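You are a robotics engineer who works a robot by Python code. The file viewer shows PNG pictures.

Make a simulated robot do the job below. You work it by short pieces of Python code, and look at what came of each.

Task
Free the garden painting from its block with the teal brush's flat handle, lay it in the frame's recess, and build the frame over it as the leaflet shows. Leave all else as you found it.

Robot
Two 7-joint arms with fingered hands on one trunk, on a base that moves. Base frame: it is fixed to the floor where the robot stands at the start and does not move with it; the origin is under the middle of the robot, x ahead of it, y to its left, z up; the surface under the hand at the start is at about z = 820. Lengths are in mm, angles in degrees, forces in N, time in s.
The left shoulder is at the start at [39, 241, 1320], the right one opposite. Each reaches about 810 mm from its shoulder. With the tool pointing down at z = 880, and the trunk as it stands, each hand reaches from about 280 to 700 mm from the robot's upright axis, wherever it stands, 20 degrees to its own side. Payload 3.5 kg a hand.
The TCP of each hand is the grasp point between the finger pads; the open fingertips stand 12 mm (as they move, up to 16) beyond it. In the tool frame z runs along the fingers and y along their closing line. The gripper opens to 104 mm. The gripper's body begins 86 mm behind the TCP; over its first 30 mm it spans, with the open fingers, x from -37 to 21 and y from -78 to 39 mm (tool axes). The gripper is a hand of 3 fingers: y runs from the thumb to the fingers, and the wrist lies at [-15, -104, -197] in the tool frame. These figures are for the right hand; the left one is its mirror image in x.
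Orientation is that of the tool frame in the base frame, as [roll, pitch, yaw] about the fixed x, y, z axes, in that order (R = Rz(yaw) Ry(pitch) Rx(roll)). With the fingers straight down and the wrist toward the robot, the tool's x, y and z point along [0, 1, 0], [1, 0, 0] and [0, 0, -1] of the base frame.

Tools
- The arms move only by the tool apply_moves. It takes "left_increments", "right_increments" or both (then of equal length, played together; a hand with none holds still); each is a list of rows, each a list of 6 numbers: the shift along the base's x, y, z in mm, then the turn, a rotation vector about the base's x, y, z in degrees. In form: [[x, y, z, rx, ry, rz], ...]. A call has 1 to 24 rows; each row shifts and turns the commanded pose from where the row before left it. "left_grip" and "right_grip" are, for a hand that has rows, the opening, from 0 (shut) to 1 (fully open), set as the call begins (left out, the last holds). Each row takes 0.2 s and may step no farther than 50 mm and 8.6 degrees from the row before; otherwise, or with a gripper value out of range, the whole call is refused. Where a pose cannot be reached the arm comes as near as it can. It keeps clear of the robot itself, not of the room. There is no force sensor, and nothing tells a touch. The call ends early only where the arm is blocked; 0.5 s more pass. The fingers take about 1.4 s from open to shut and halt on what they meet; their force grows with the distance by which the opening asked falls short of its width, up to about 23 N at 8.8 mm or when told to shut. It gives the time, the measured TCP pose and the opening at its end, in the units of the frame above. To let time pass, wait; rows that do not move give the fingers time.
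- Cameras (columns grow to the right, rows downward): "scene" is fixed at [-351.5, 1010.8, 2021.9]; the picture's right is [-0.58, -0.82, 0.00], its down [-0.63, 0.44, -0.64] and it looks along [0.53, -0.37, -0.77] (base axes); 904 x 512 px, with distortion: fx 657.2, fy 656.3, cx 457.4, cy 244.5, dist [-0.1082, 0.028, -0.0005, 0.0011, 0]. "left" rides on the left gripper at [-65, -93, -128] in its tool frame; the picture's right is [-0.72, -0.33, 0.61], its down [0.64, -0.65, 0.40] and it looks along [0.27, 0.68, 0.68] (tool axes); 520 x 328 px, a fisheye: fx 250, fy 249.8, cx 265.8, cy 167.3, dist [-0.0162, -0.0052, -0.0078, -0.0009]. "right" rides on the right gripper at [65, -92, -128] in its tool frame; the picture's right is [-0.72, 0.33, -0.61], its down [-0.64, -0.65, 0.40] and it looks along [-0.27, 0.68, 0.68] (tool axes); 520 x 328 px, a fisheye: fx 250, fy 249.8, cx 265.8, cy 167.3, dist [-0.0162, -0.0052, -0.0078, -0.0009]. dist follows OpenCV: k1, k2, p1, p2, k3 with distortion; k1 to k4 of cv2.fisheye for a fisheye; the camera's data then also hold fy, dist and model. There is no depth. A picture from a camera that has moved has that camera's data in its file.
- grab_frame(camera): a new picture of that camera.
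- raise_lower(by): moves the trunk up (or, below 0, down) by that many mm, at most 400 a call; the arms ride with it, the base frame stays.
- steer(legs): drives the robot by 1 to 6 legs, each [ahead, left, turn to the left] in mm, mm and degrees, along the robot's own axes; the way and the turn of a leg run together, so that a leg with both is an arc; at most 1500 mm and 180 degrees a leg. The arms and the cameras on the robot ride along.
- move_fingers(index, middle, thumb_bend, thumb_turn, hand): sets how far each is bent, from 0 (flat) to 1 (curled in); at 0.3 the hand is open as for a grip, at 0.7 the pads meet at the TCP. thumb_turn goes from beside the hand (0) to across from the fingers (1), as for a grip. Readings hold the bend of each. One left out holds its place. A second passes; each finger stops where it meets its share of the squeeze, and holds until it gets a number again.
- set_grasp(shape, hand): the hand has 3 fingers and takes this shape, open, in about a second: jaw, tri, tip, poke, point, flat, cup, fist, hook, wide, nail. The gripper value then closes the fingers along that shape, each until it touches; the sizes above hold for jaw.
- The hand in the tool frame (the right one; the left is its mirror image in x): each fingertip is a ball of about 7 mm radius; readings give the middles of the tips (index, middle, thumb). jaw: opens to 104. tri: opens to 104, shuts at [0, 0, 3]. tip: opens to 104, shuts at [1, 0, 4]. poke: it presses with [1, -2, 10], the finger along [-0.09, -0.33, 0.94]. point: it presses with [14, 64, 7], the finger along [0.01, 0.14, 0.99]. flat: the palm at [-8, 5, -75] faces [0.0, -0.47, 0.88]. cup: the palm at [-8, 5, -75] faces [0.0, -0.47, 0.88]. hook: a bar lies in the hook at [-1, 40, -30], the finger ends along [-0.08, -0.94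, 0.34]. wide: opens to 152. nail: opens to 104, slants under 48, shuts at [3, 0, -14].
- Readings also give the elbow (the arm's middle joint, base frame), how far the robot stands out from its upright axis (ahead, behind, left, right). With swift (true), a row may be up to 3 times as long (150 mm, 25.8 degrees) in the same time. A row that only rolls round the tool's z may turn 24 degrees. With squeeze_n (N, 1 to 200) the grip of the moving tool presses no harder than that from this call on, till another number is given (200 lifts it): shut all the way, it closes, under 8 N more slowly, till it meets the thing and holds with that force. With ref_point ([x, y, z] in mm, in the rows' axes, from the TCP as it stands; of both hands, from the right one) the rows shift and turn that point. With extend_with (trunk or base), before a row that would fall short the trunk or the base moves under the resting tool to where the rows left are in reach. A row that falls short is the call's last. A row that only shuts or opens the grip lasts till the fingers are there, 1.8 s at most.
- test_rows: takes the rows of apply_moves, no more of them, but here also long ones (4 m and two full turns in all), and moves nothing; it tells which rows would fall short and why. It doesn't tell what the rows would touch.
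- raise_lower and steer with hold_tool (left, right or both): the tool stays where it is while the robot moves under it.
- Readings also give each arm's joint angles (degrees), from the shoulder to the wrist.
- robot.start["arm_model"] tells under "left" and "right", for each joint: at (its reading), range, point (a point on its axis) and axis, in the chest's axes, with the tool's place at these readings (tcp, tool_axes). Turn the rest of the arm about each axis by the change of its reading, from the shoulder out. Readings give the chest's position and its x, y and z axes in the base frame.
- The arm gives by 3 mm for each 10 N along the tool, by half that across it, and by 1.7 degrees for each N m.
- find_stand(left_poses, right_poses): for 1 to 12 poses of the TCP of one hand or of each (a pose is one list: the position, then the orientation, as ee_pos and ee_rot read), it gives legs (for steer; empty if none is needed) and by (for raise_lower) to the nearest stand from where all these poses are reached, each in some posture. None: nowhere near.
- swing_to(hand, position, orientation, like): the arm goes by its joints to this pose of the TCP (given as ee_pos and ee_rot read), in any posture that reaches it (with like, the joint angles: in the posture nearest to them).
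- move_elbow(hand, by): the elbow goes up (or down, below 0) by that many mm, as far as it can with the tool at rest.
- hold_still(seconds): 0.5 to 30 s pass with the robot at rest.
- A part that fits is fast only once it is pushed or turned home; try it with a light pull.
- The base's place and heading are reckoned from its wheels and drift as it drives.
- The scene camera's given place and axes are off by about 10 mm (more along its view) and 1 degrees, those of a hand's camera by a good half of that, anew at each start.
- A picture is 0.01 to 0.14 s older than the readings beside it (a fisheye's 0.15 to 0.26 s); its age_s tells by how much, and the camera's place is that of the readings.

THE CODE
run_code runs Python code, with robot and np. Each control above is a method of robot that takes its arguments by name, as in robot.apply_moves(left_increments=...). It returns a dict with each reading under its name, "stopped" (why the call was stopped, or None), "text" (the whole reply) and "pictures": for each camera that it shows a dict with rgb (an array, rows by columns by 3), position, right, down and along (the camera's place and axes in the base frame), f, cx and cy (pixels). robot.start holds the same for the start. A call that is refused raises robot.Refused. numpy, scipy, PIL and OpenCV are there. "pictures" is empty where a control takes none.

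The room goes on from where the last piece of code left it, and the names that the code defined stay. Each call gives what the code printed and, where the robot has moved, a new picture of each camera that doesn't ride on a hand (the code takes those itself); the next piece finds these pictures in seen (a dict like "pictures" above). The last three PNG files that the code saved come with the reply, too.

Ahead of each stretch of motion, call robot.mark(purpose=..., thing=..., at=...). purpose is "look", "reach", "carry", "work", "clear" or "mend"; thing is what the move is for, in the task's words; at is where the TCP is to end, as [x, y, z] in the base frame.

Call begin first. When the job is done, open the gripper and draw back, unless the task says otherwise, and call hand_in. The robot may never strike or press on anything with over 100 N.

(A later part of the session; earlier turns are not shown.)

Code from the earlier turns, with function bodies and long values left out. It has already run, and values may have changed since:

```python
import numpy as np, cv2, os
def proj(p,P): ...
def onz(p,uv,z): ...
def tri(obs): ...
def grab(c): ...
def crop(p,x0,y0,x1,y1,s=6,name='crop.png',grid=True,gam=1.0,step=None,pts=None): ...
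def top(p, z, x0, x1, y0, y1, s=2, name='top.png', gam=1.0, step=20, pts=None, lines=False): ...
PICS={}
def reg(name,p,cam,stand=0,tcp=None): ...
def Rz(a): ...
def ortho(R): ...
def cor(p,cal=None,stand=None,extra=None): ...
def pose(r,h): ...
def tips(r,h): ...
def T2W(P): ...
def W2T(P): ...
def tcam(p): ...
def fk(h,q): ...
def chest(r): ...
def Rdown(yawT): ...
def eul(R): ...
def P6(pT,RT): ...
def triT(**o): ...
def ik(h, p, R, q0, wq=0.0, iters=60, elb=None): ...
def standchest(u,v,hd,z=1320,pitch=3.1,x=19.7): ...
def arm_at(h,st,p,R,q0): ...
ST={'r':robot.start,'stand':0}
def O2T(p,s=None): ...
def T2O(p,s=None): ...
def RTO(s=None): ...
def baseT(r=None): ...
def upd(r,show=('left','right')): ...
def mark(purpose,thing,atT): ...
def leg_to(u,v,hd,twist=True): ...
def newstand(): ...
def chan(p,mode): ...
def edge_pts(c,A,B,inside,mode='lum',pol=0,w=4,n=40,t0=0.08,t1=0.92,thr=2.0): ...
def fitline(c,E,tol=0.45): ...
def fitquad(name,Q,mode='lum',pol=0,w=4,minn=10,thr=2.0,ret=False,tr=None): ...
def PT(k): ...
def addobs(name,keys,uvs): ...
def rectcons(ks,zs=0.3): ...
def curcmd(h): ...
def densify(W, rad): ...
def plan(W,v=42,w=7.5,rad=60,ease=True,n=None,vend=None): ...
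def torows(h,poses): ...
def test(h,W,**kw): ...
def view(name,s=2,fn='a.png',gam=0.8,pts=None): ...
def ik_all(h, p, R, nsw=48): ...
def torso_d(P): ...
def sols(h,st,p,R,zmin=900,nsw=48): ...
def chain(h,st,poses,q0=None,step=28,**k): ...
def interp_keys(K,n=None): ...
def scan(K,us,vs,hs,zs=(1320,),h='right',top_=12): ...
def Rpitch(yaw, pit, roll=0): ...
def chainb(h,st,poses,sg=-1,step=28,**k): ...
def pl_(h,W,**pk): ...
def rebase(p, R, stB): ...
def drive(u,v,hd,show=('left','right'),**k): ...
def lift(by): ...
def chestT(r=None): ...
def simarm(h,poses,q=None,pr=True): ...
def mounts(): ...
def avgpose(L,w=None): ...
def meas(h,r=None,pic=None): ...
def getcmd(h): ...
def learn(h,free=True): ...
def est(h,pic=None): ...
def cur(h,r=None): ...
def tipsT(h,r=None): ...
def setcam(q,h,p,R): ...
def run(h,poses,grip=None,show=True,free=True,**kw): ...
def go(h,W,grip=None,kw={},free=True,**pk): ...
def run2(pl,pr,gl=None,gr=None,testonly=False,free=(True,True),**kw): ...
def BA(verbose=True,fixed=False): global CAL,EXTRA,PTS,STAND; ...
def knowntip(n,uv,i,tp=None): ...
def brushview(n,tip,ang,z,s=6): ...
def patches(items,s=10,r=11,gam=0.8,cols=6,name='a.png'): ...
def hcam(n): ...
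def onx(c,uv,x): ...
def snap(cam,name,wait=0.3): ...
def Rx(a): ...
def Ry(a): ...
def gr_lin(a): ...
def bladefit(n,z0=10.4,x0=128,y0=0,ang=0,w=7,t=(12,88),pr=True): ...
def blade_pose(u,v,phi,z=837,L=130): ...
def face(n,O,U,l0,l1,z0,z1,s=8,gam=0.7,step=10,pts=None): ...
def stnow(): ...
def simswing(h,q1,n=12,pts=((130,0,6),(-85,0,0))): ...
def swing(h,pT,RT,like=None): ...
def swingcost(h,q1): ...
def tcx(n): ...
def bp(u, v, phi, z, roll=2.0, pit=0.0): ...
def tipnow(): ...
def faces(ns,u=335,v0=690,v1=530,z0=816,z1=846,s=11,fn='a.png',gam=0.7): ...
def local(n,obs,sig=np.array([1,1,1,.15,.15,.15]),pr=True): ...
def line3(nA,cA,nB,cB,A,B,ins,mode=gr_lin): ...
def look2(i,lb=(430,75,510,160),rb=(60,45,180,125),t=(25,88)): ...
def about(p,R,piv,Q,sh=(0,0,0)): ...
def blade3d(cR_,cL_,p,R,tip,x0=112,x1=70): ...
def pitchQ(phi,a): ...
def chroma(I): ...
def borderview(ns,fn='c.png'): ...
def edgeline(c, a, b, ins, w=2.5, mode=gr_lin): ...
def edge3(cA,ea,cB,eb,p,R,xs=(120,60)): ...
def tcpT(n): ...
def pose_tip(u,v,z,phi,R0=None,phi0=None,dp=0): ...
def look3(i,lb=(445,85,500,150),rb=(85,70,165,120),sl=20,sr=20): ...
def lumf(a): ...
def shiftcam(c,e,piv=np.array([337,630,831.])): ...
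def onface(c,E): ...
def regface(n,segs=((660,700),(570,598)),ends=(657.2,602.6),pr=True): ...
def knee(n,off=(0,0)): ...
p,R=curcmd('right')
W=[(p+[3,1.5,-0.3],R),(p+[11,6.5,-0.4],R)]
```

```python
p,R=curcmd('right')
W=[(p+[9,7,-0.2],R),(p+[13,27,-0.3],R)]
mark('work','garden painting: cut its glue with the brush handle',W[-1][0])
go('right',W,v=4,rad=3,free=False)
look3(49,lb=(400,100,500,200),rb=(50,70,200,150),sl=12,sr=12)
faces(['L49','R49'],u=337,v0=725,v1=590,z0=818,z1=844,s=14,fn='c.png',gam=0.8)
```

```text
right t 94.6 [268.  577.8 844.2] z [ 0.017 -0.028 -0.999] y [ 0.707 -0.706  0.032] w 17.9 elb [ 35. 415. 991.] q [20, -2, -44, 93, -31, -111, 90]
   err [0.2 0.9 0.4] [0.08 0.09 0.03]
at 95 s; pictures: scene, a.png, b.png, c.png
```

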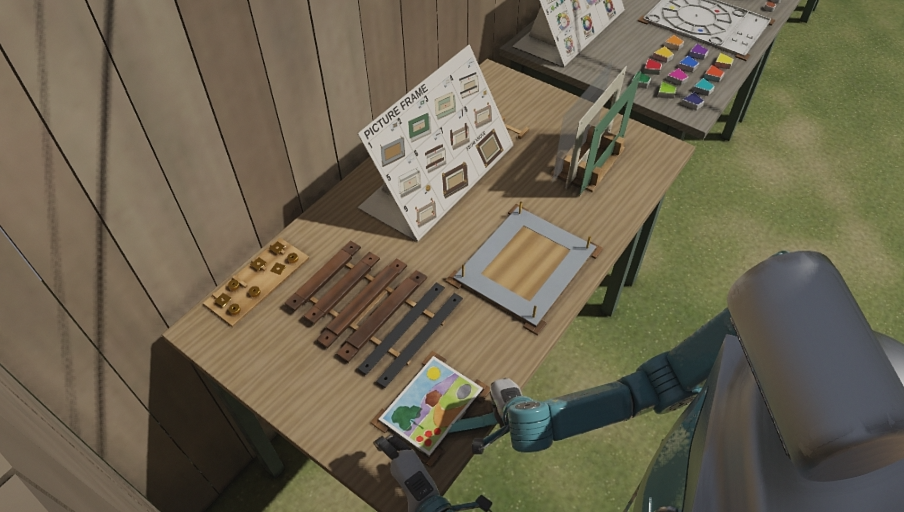

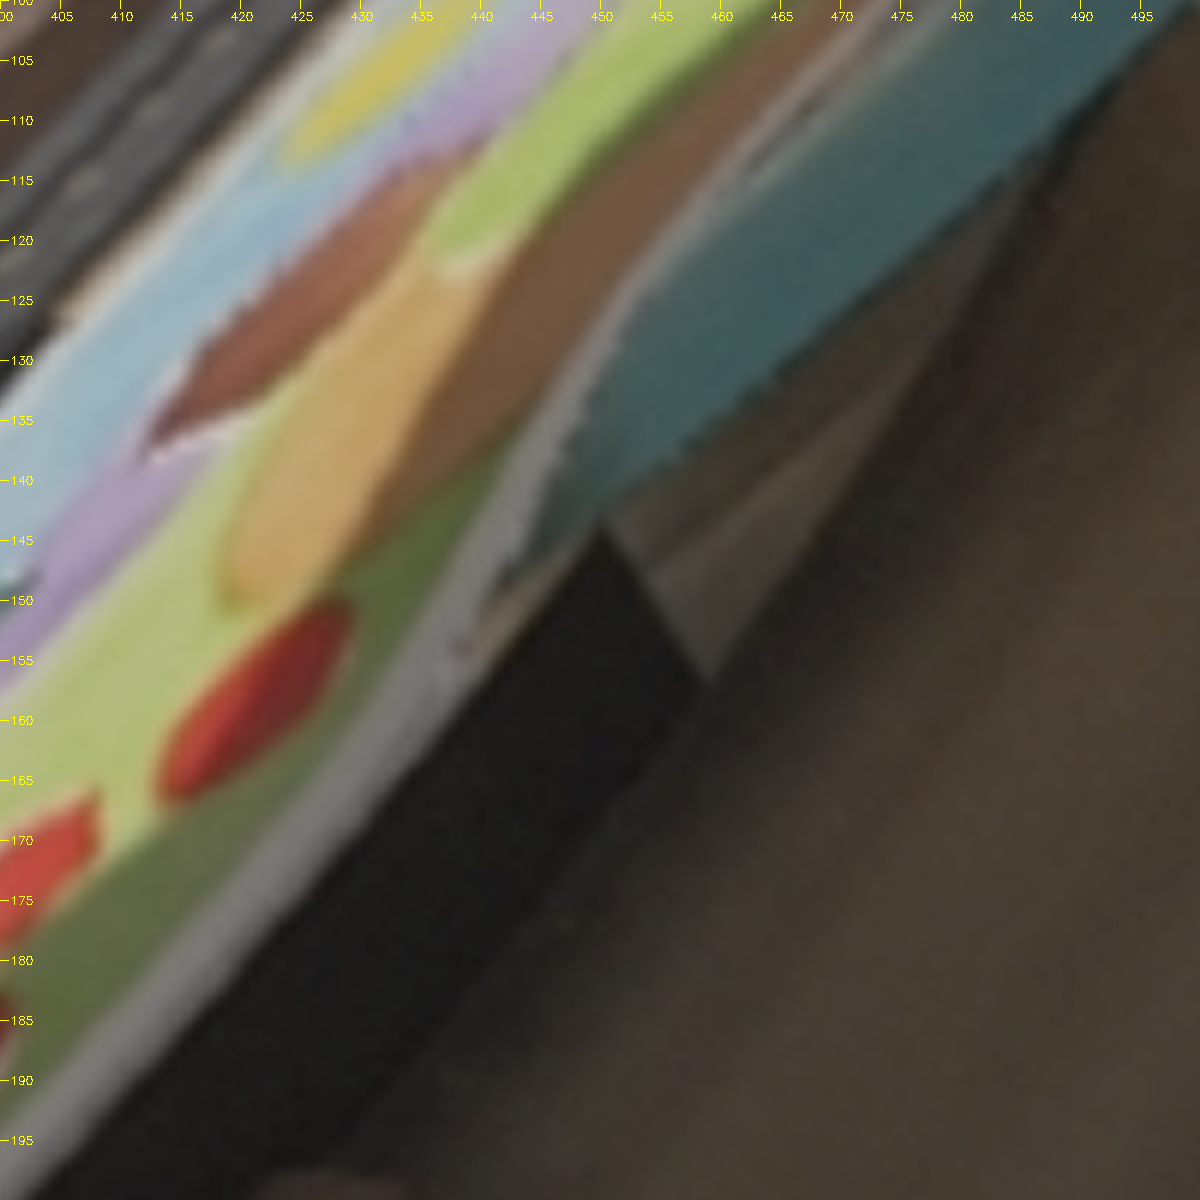

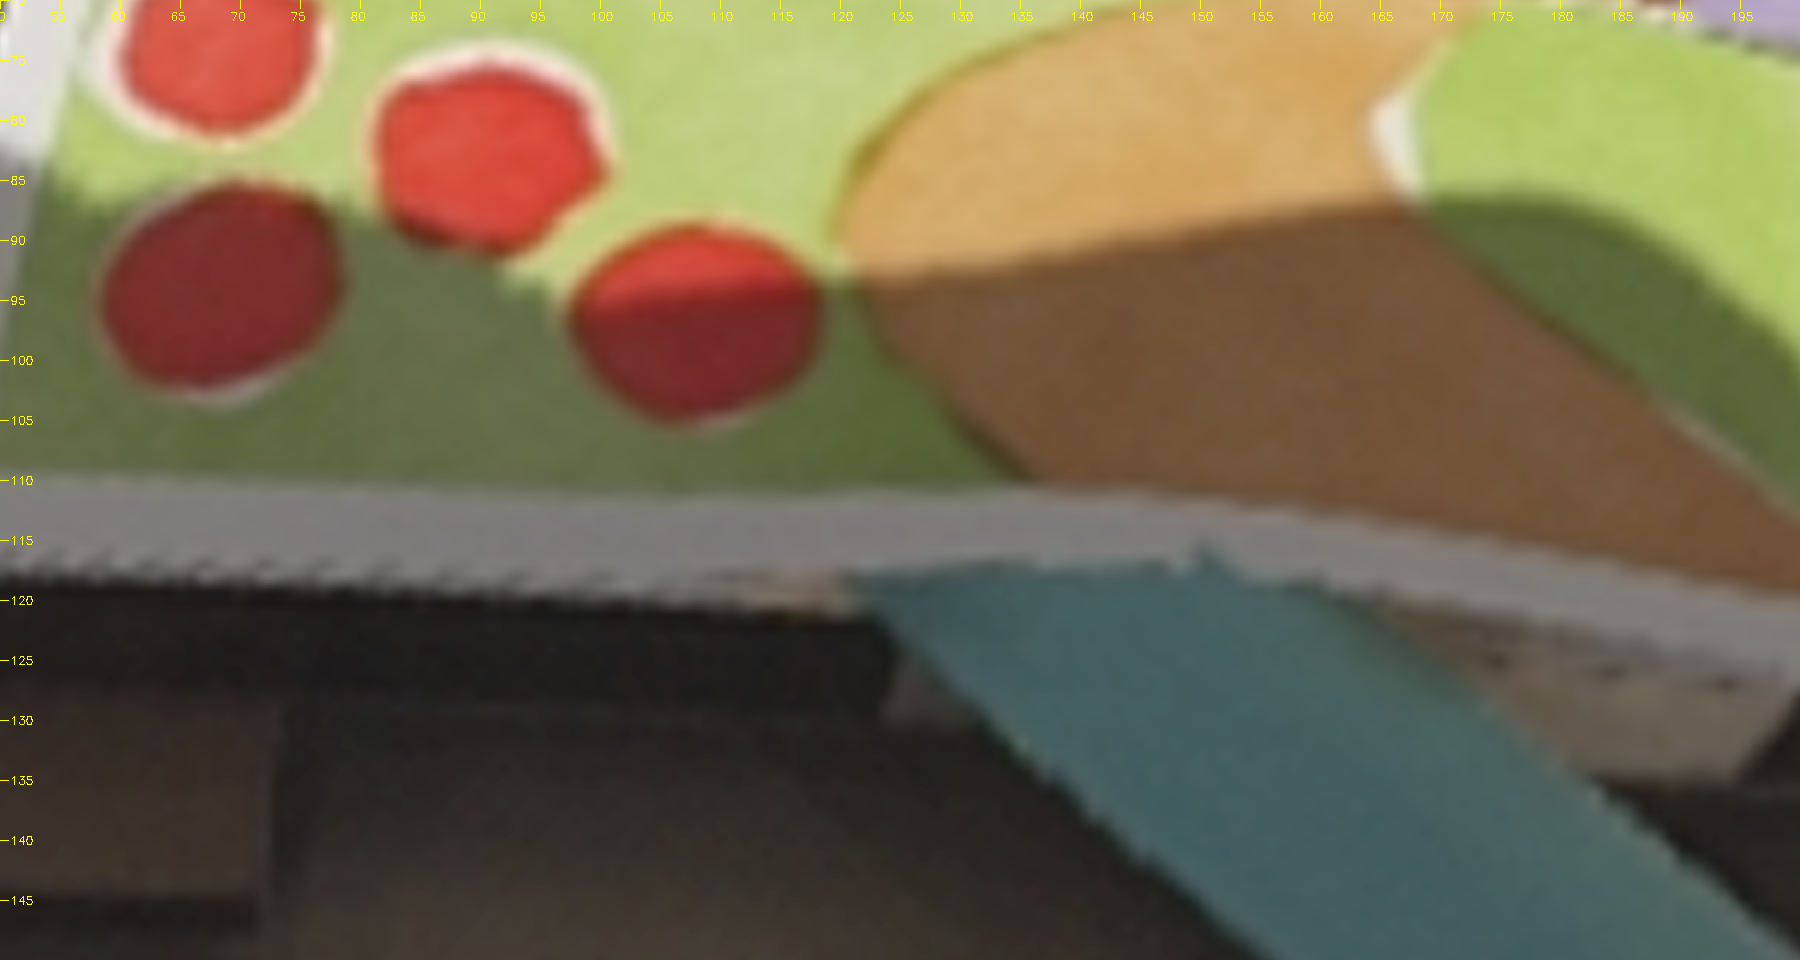

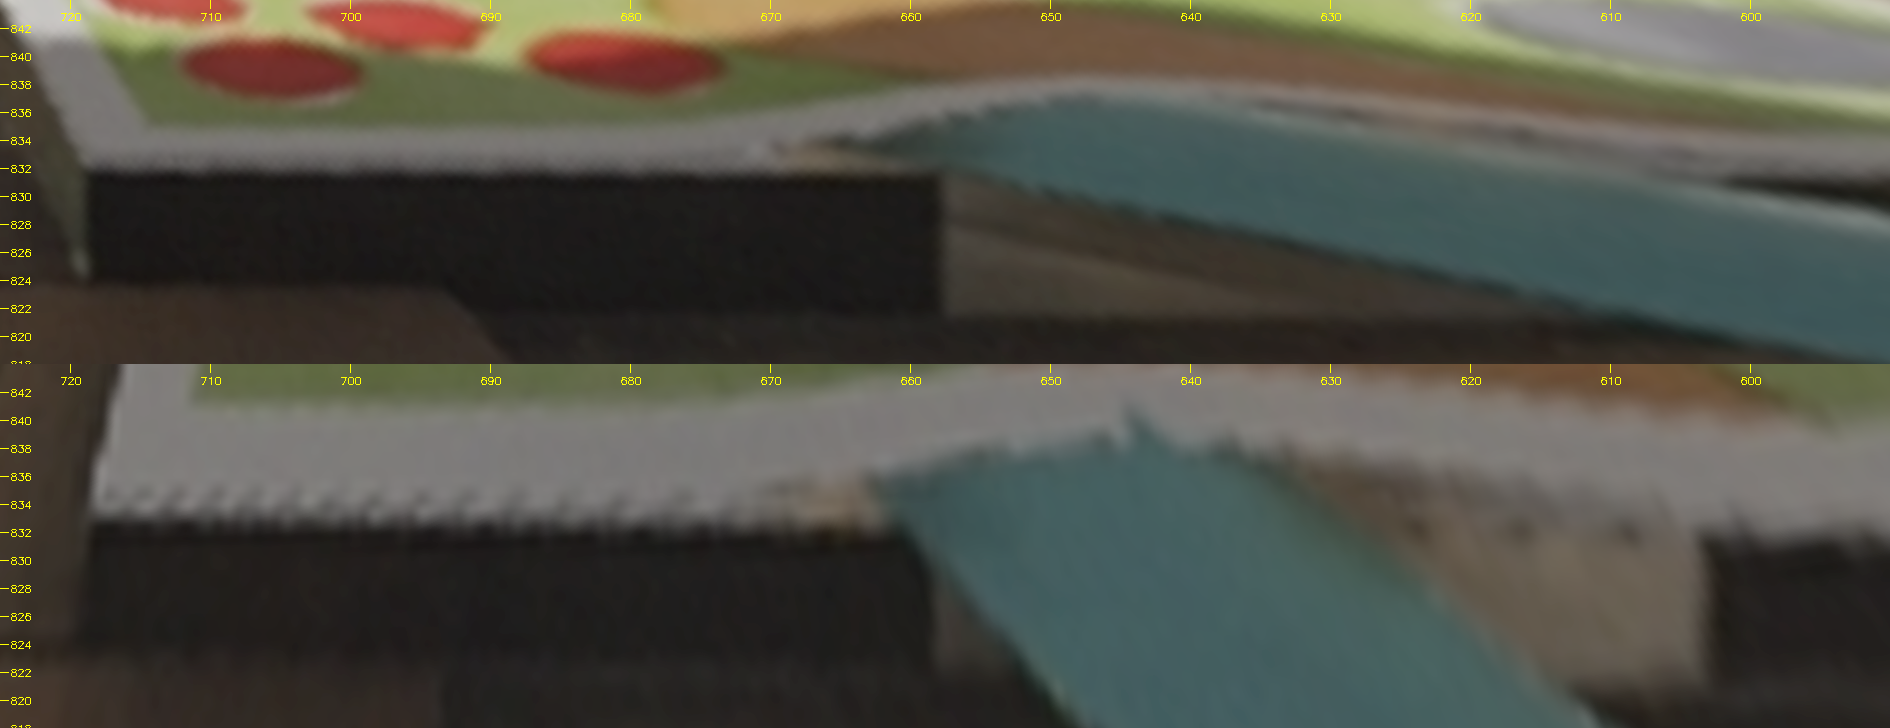

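```python
p,R=curcmd('right')
W=[(p+[1,30,0],R)]
mark('work','garden painting: cut its glue with the brush handle',W[-1][0])
go('right',W,v=5,rad=3,free=False)
look3(50,lb=(370,110,490,240),rb=(50,70,220,170),sl=10,sr=11)
faces(['L50','R50'],u=337,v0=725,v1=590,z0=818,z1=844,s=14,fn='c.png',gam=0.8)
print(ST['r']['right_fingertips'])
```

```text
right t 96.6 [268.7 606.6 844.2] z [ 0.017 -0.028 -0.999] y [ 0.706 -0.707  0.032] w 17.9 elb [  70.  421. 1006.] q [29, -2, -53, 87, -21, -114, 100]
   err [-0.1 -0.3  0.3] [ 0.07  0.1  -0.06]
[[6.3, 14.6, 4.8], [-11.1, 16.4, 3.2], [-0.1, -15.4, 2.7]]
at 97 s; pictures: scene, a.png, b.png, c.png
```

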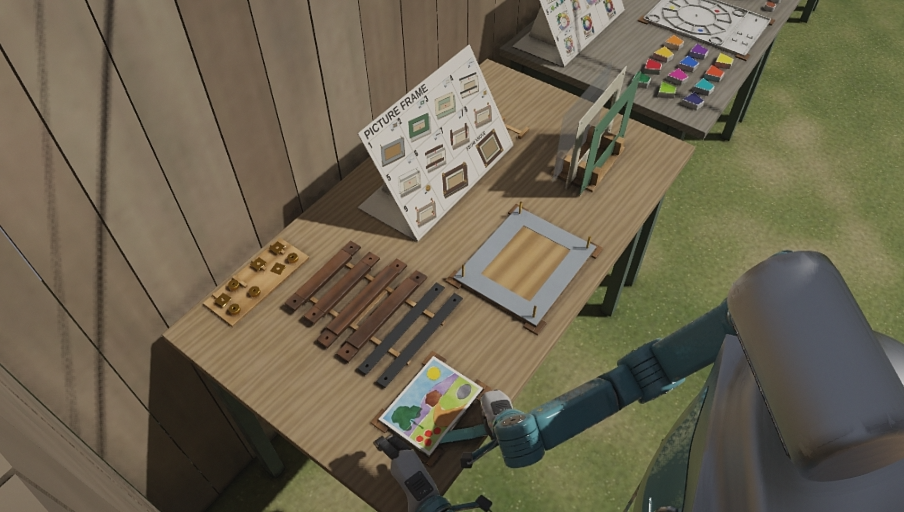

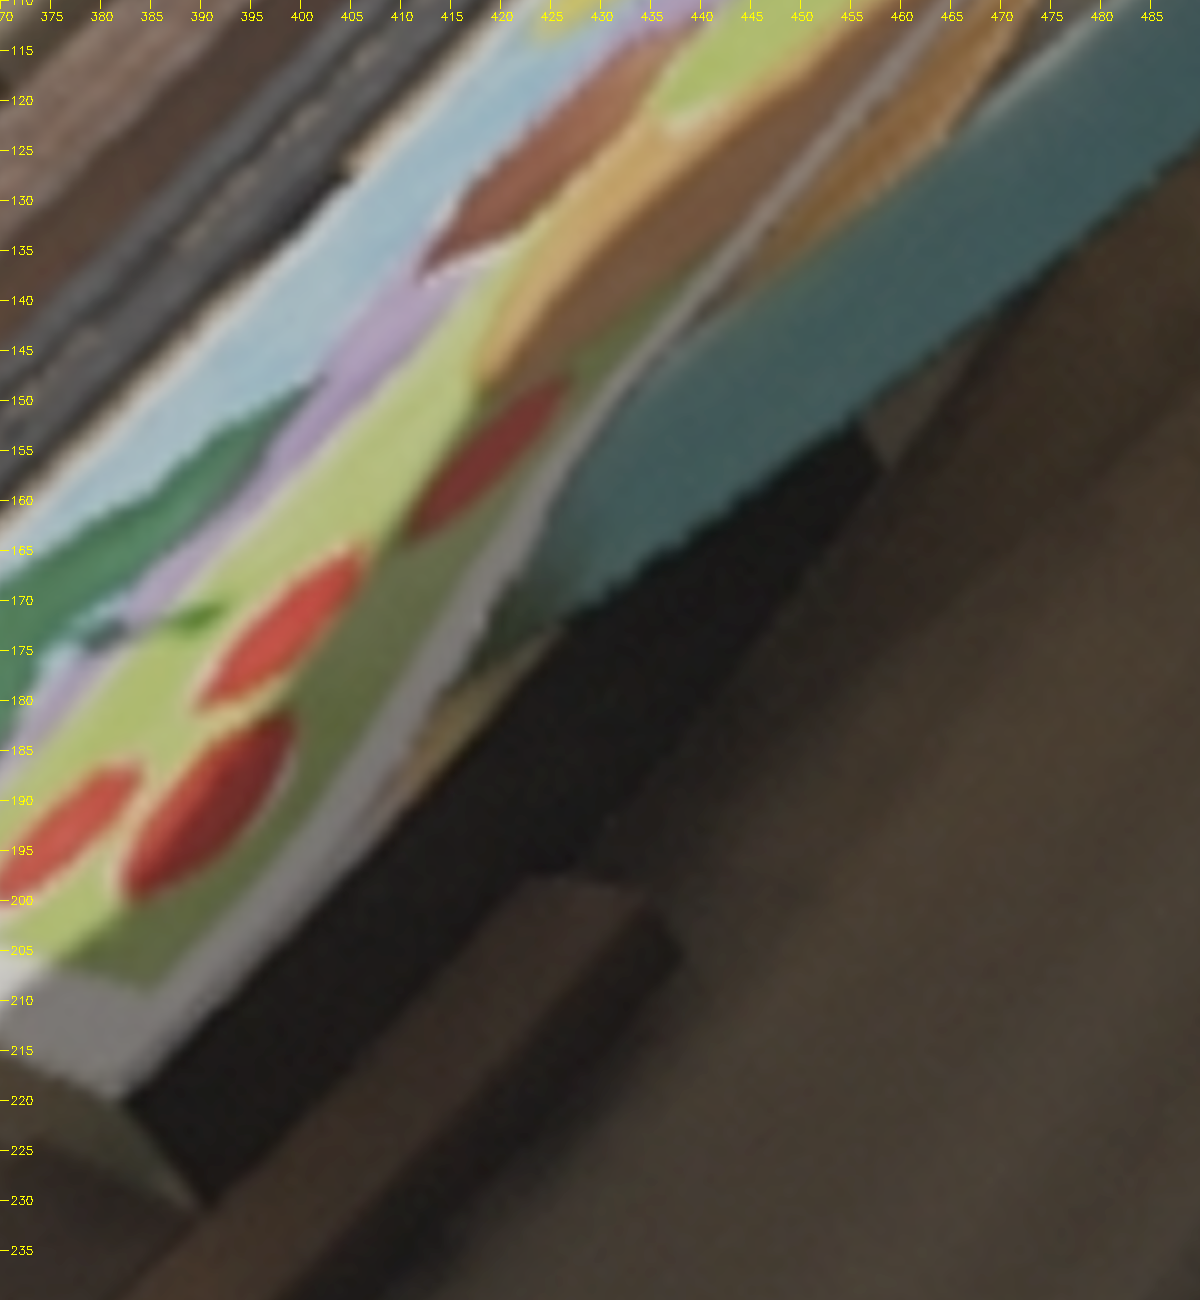

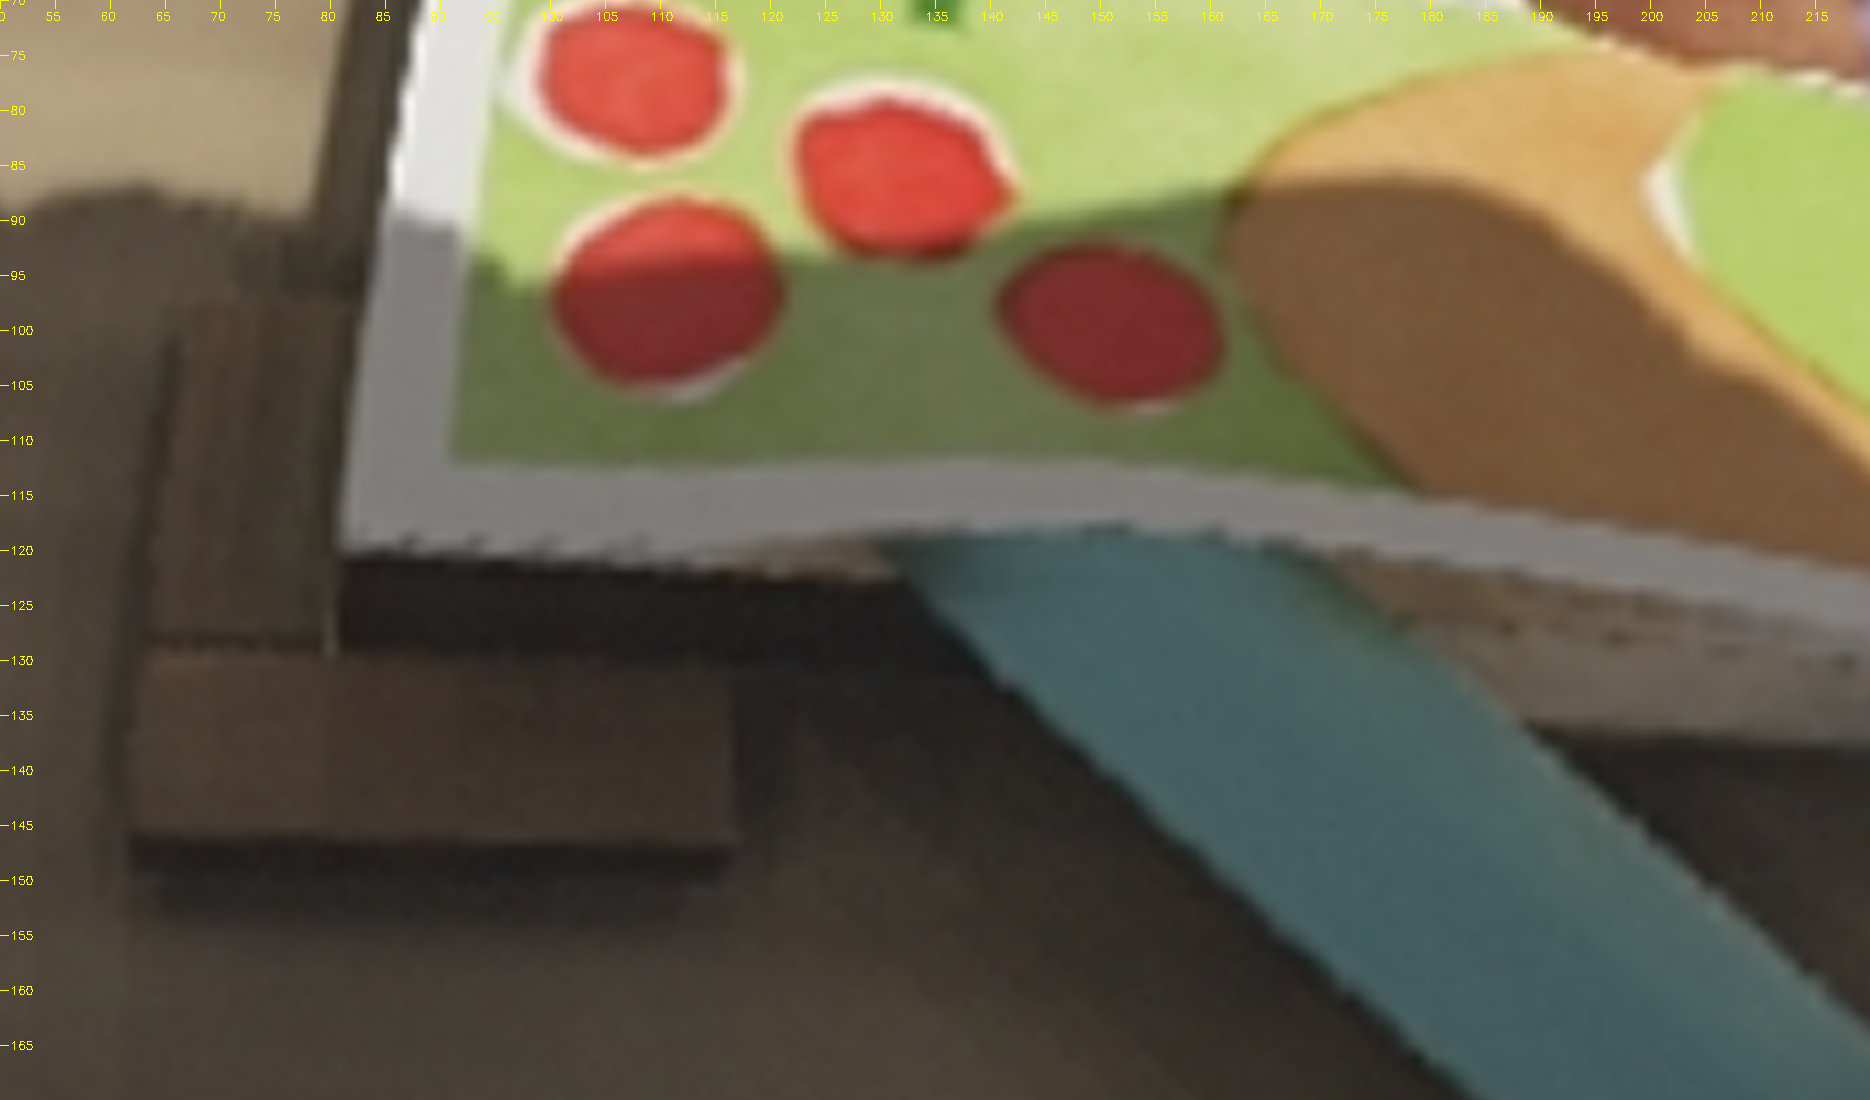

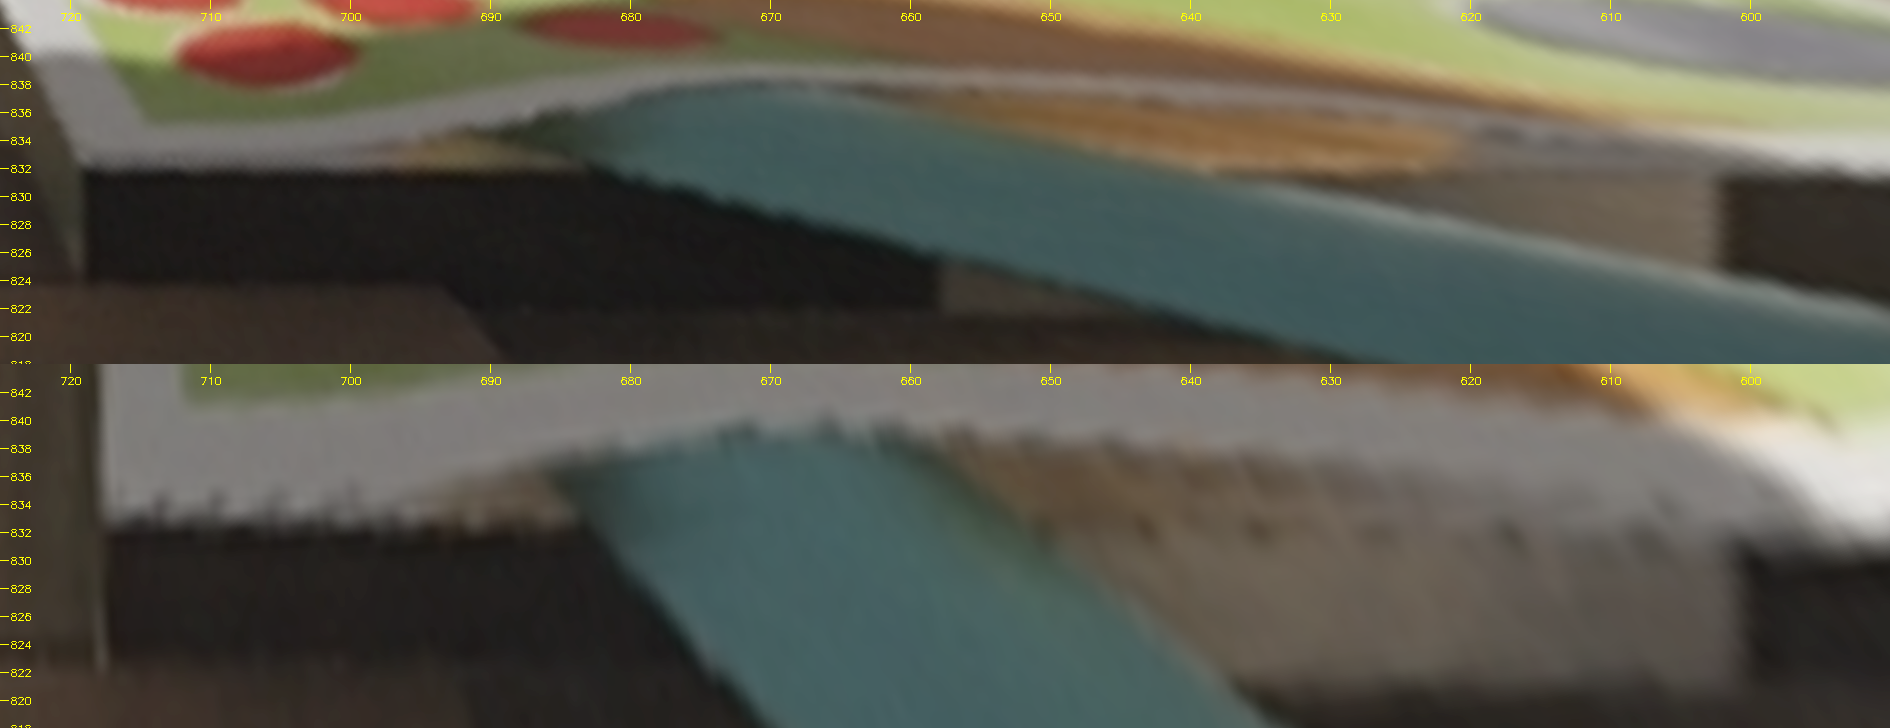

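```python
p,R=curcmd('right')
W=[(p+[-2,30,0],R)]
mark('work','garden painting: cut its glue with the brush handle',W[-1][0])
go('right',W,v=5,rad=3,free=False)
look3(51,lb=(325,130,475,250),rb=(70,30,250,180),sl=10,sr=10)
print(ST['r']['right_fingertips'])
```

```text
right t 98.5 [266.4 637.6 843.5] z [ 0.018 -0.028 -0.999] y [ 0.706 -0.707  0.032] w 17.9 elb [  96.  437. 1026.] q [36, -3, -62, 80, -10, -115, 109]
   err [-0.4  0.7 -0.3] [ 0.08  0.06 -0.06]
[[6.3, 14.6, 4.8], [-11.1, 16.4, 3.2], [-0.1, -15.4, 2.7]]
at 99 s; pictures: scene, a.png, b.png
```

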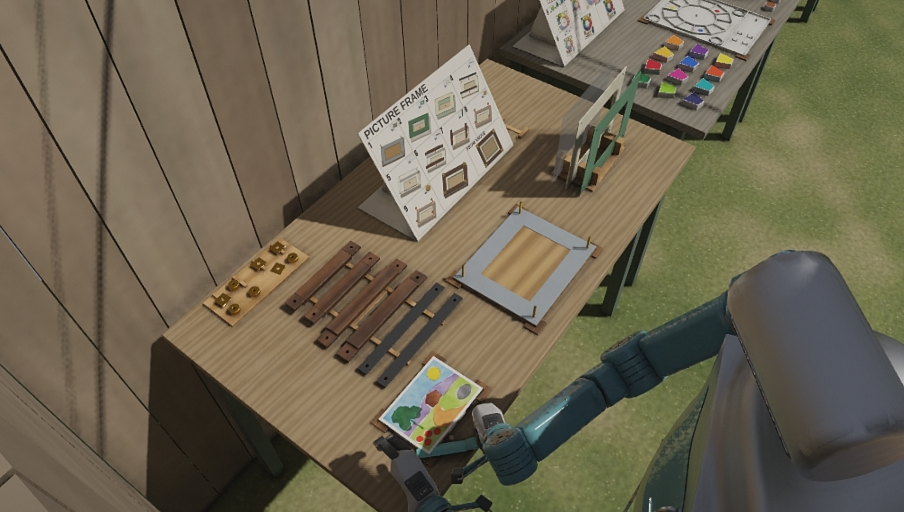

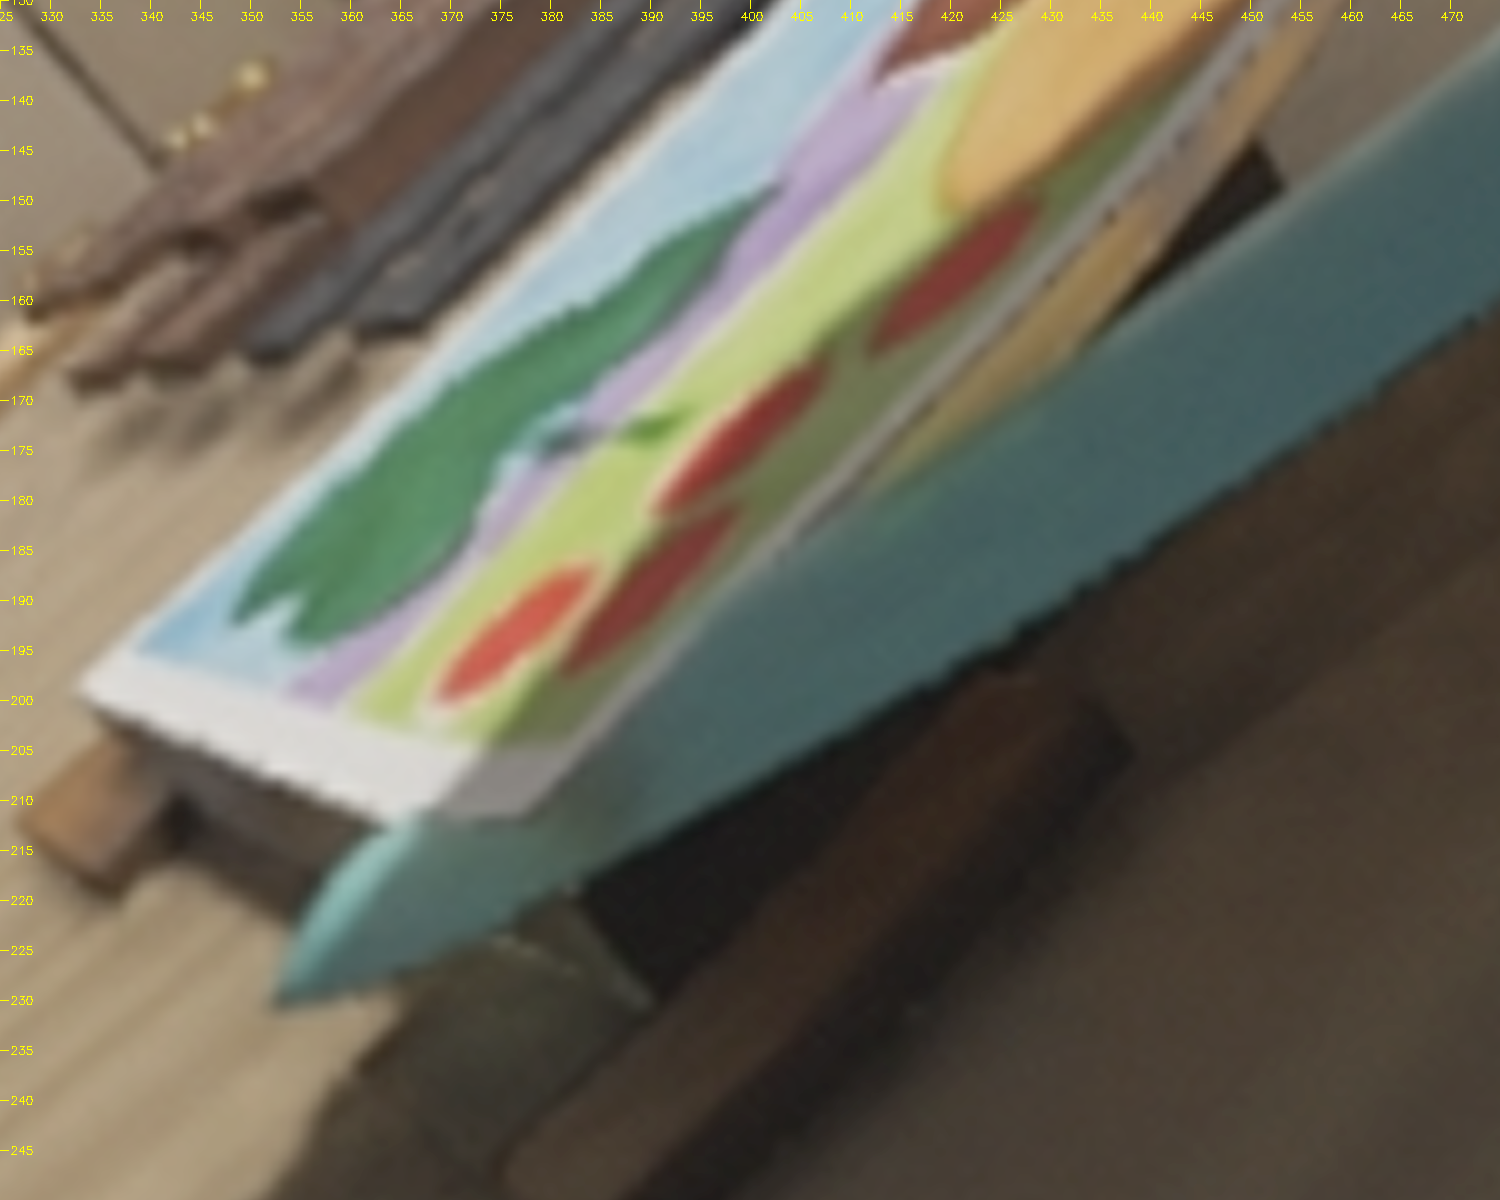

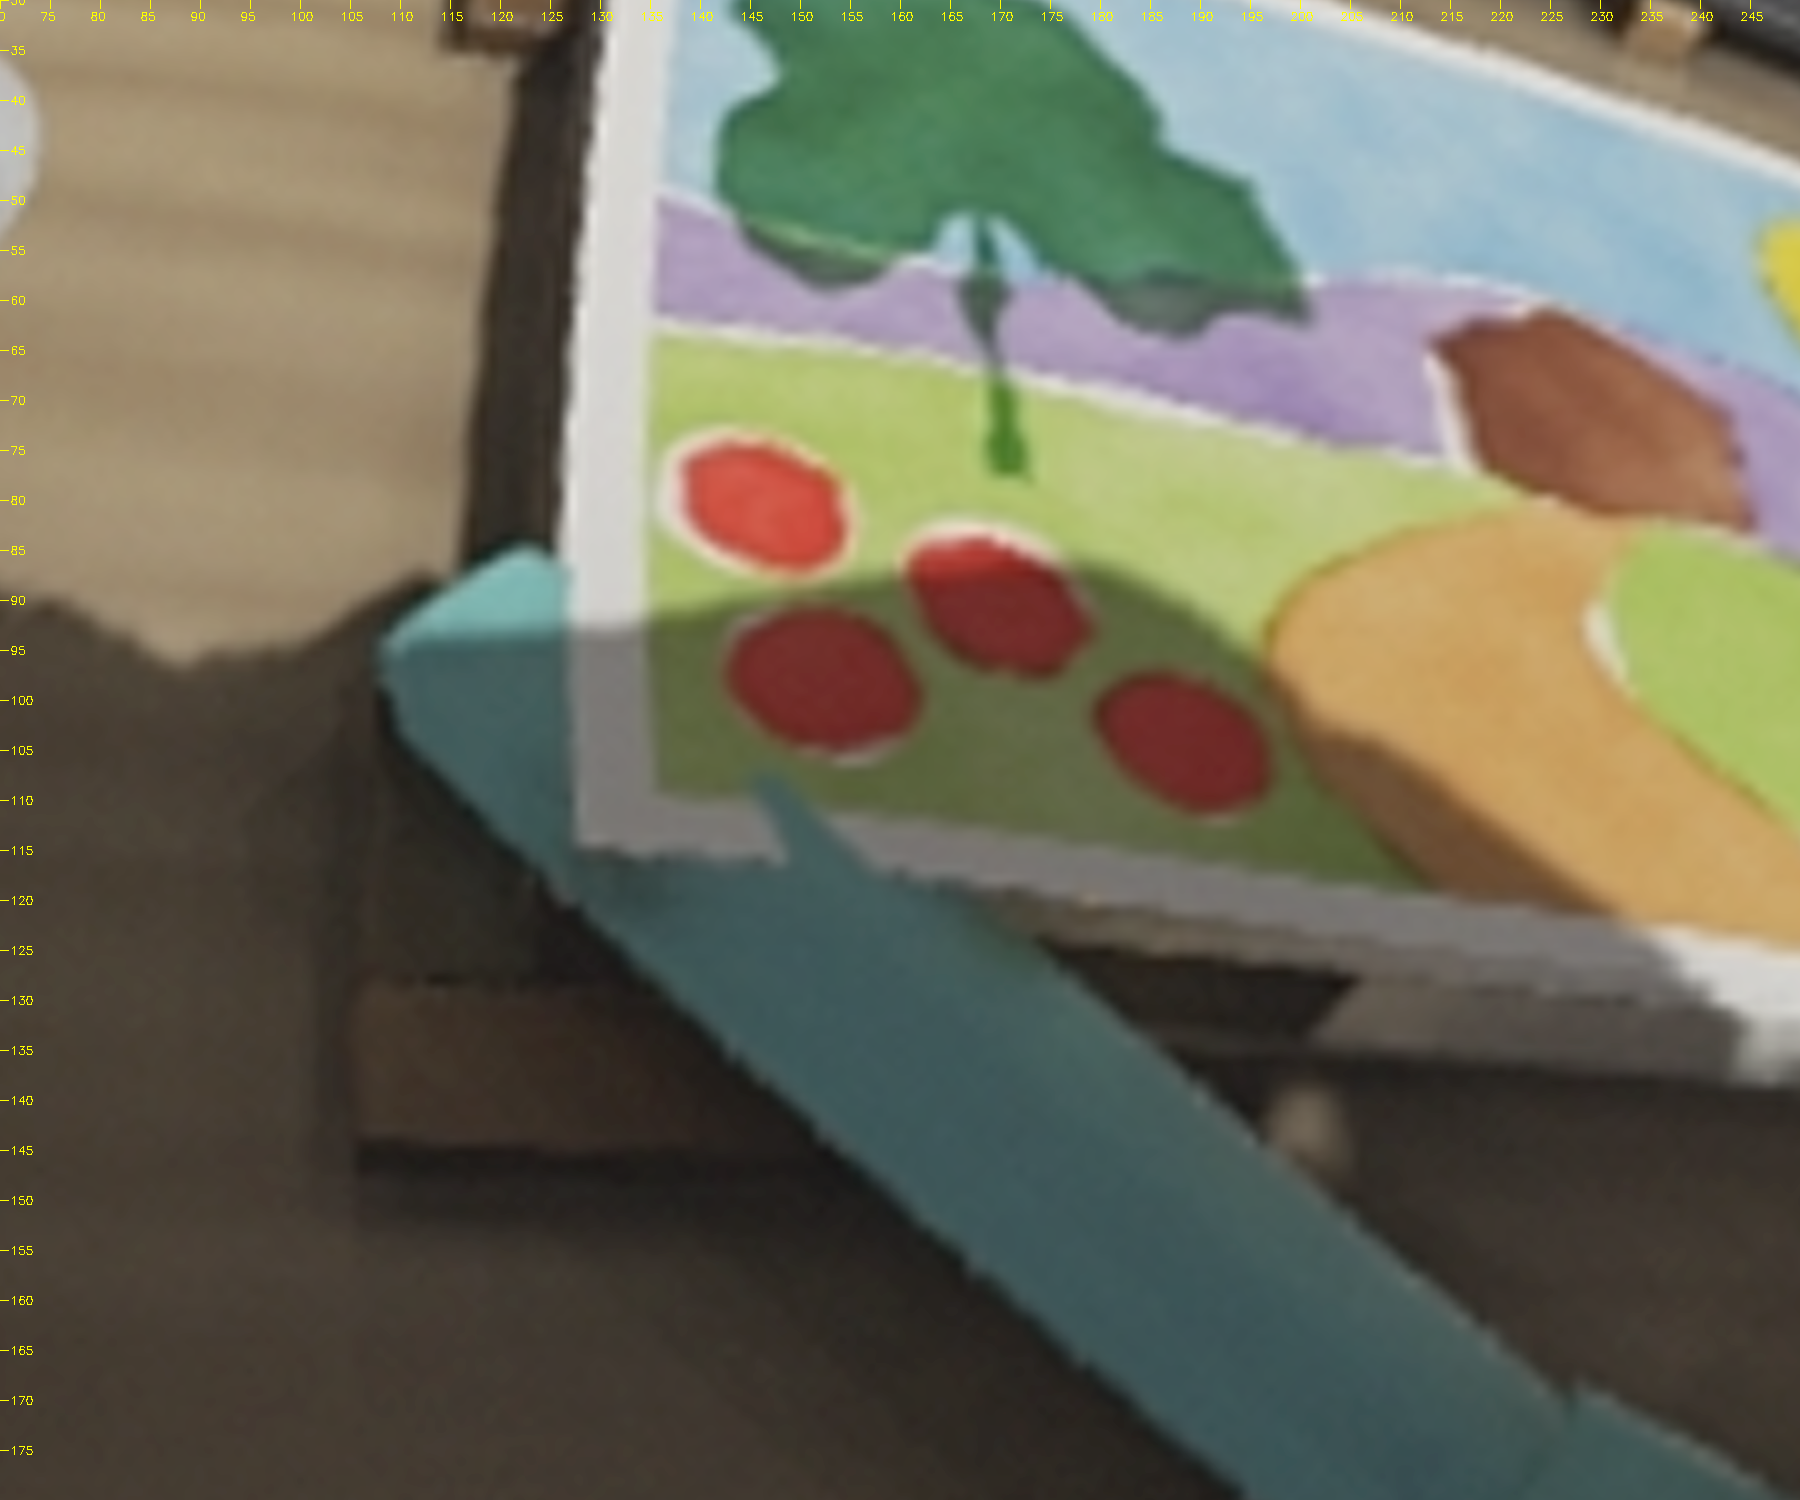

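```python
pc,Rc=curcmd('right'); print(pc,Rc.round(3))
TIP=np.array([130.2,1.5,11.5]); print(pc+Rc@TIP)
ZT=(pc+Rc@TIP)[2]
def PB(u,v,phi,dp=2.5,dz=0): return pose_tip(u,v,ZT+dz,phi,dp=dp)
for ph,ut in((45,402),(40,409),(35,415),(30,421)):
    W=[PB((360+ut)/2,728,(45+ph)/2+1),PB(ut,727,ph)]; print(ph,W[-1][0].round(0)); test('right',W,v=6,w=2)
```

```text
[266.7770139  636.90280966 843.81793465] [[ 0.707  0.707  0.019]
 [ 0.707 -0.707 -0.029]
 [-0.007  0.034 -0.999]]
[360.11870965 727.57266303 831.45486362]
45 [309. 636. 844.]
8 rows: every row is in reach
right fingertips at the last pose, as now bent (base frame): [[70.0, 690.0, 840.0], [64.0, 674.0, 841.0], [39.0, 698.0, 840.0]]
40 [308. 645. 844.]
9 rows: every row is in reach
right fingertips at the last pose, as now bent (base frame): [[66.0, 697.0, 840.0], [59.0, 681.0, 841.0], [36.0, 707.0, 840.0]]
35 [307. 654. 844.]
9 rows: every row is in reach
right fingertips at the last pose, as now bent (base frame): [[62.0, 704.0, 840.0], [53.0, 689.0, 841.0], [33.0, 716.0, 840.0]]
30 [307. 664. 844.]
10 rows: every row is in reach
right fingertips at the last pose, as now bent (base frame): [[58.0, 711.0, 840.0], [48.0, 698.0, 841.0], [31.0, 726.0, 840.0]]
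at 99 s; pictures: scene
```

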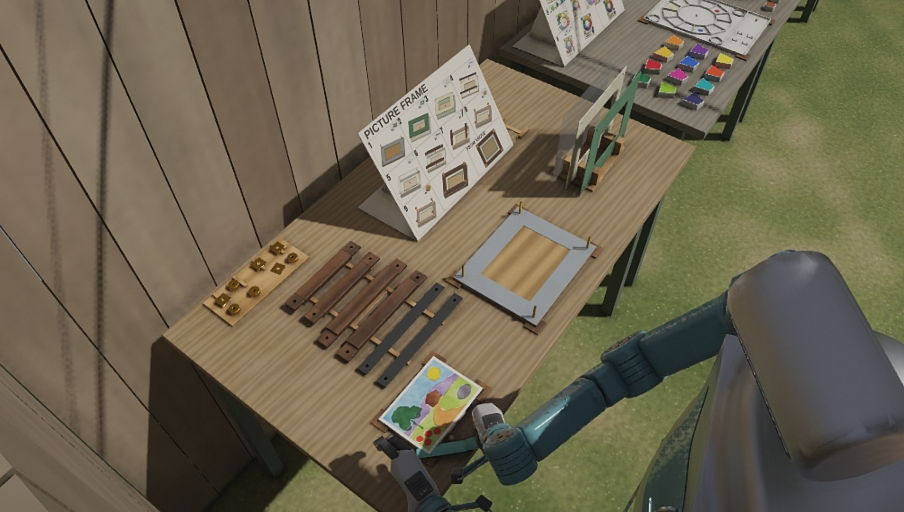

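```python
W=[PB(384,728,43.5),PB(408,727.5,40)]
PR_=pl_('right',W,v=5,w=2)
pl,Rl=curcmd('left'); PL_=pl_('left',[(pl+[25,60,10],Rl)],v=20)
PL_=PL_+[PL_[-1]]*(len(PR_)-len(PL_))
mark('work','garden painting: cut its glue with the brush handle',W[-1][0])
run2(PL_,PR_,free=(True,False))
snap('right','R52');snap('left','L52')
view('R52',s=3,fn='a.png'); crop(PICS['L52'],300,60,519,260,s=7,name='b.png',gam=0.7)
print(ST['r']['right_fingertips'])
```

```text
left t 101.0 [410.6 827.1 880.7] z [ 0.739 -0.198 -0.643] y [ 0.622 -0.166  0.766] w 26.5 elb [-66. 865. 991.] q [20, 3, -8, 68, 104, -22, -101]
right t 101.0 [307.2 645.2 843.8] z [ 0.018 -0.033 -0.999] y [ 0.643 -0.765  0.037] w 18.0 elb [ 142.  455. 1070.] q [50, -4, -73, 66, 10, -110, 122]
   err [array([ 0.9, -1.1, -0.3]), array([ 0.4,  0. , -0.4])]
[[6.3, 14.6, 4.8], [-11.1, 16.4, 3.2], [-0.5, -16.0, 2.5]]
at 101 s; pictures: scene, a.png, b.png
```

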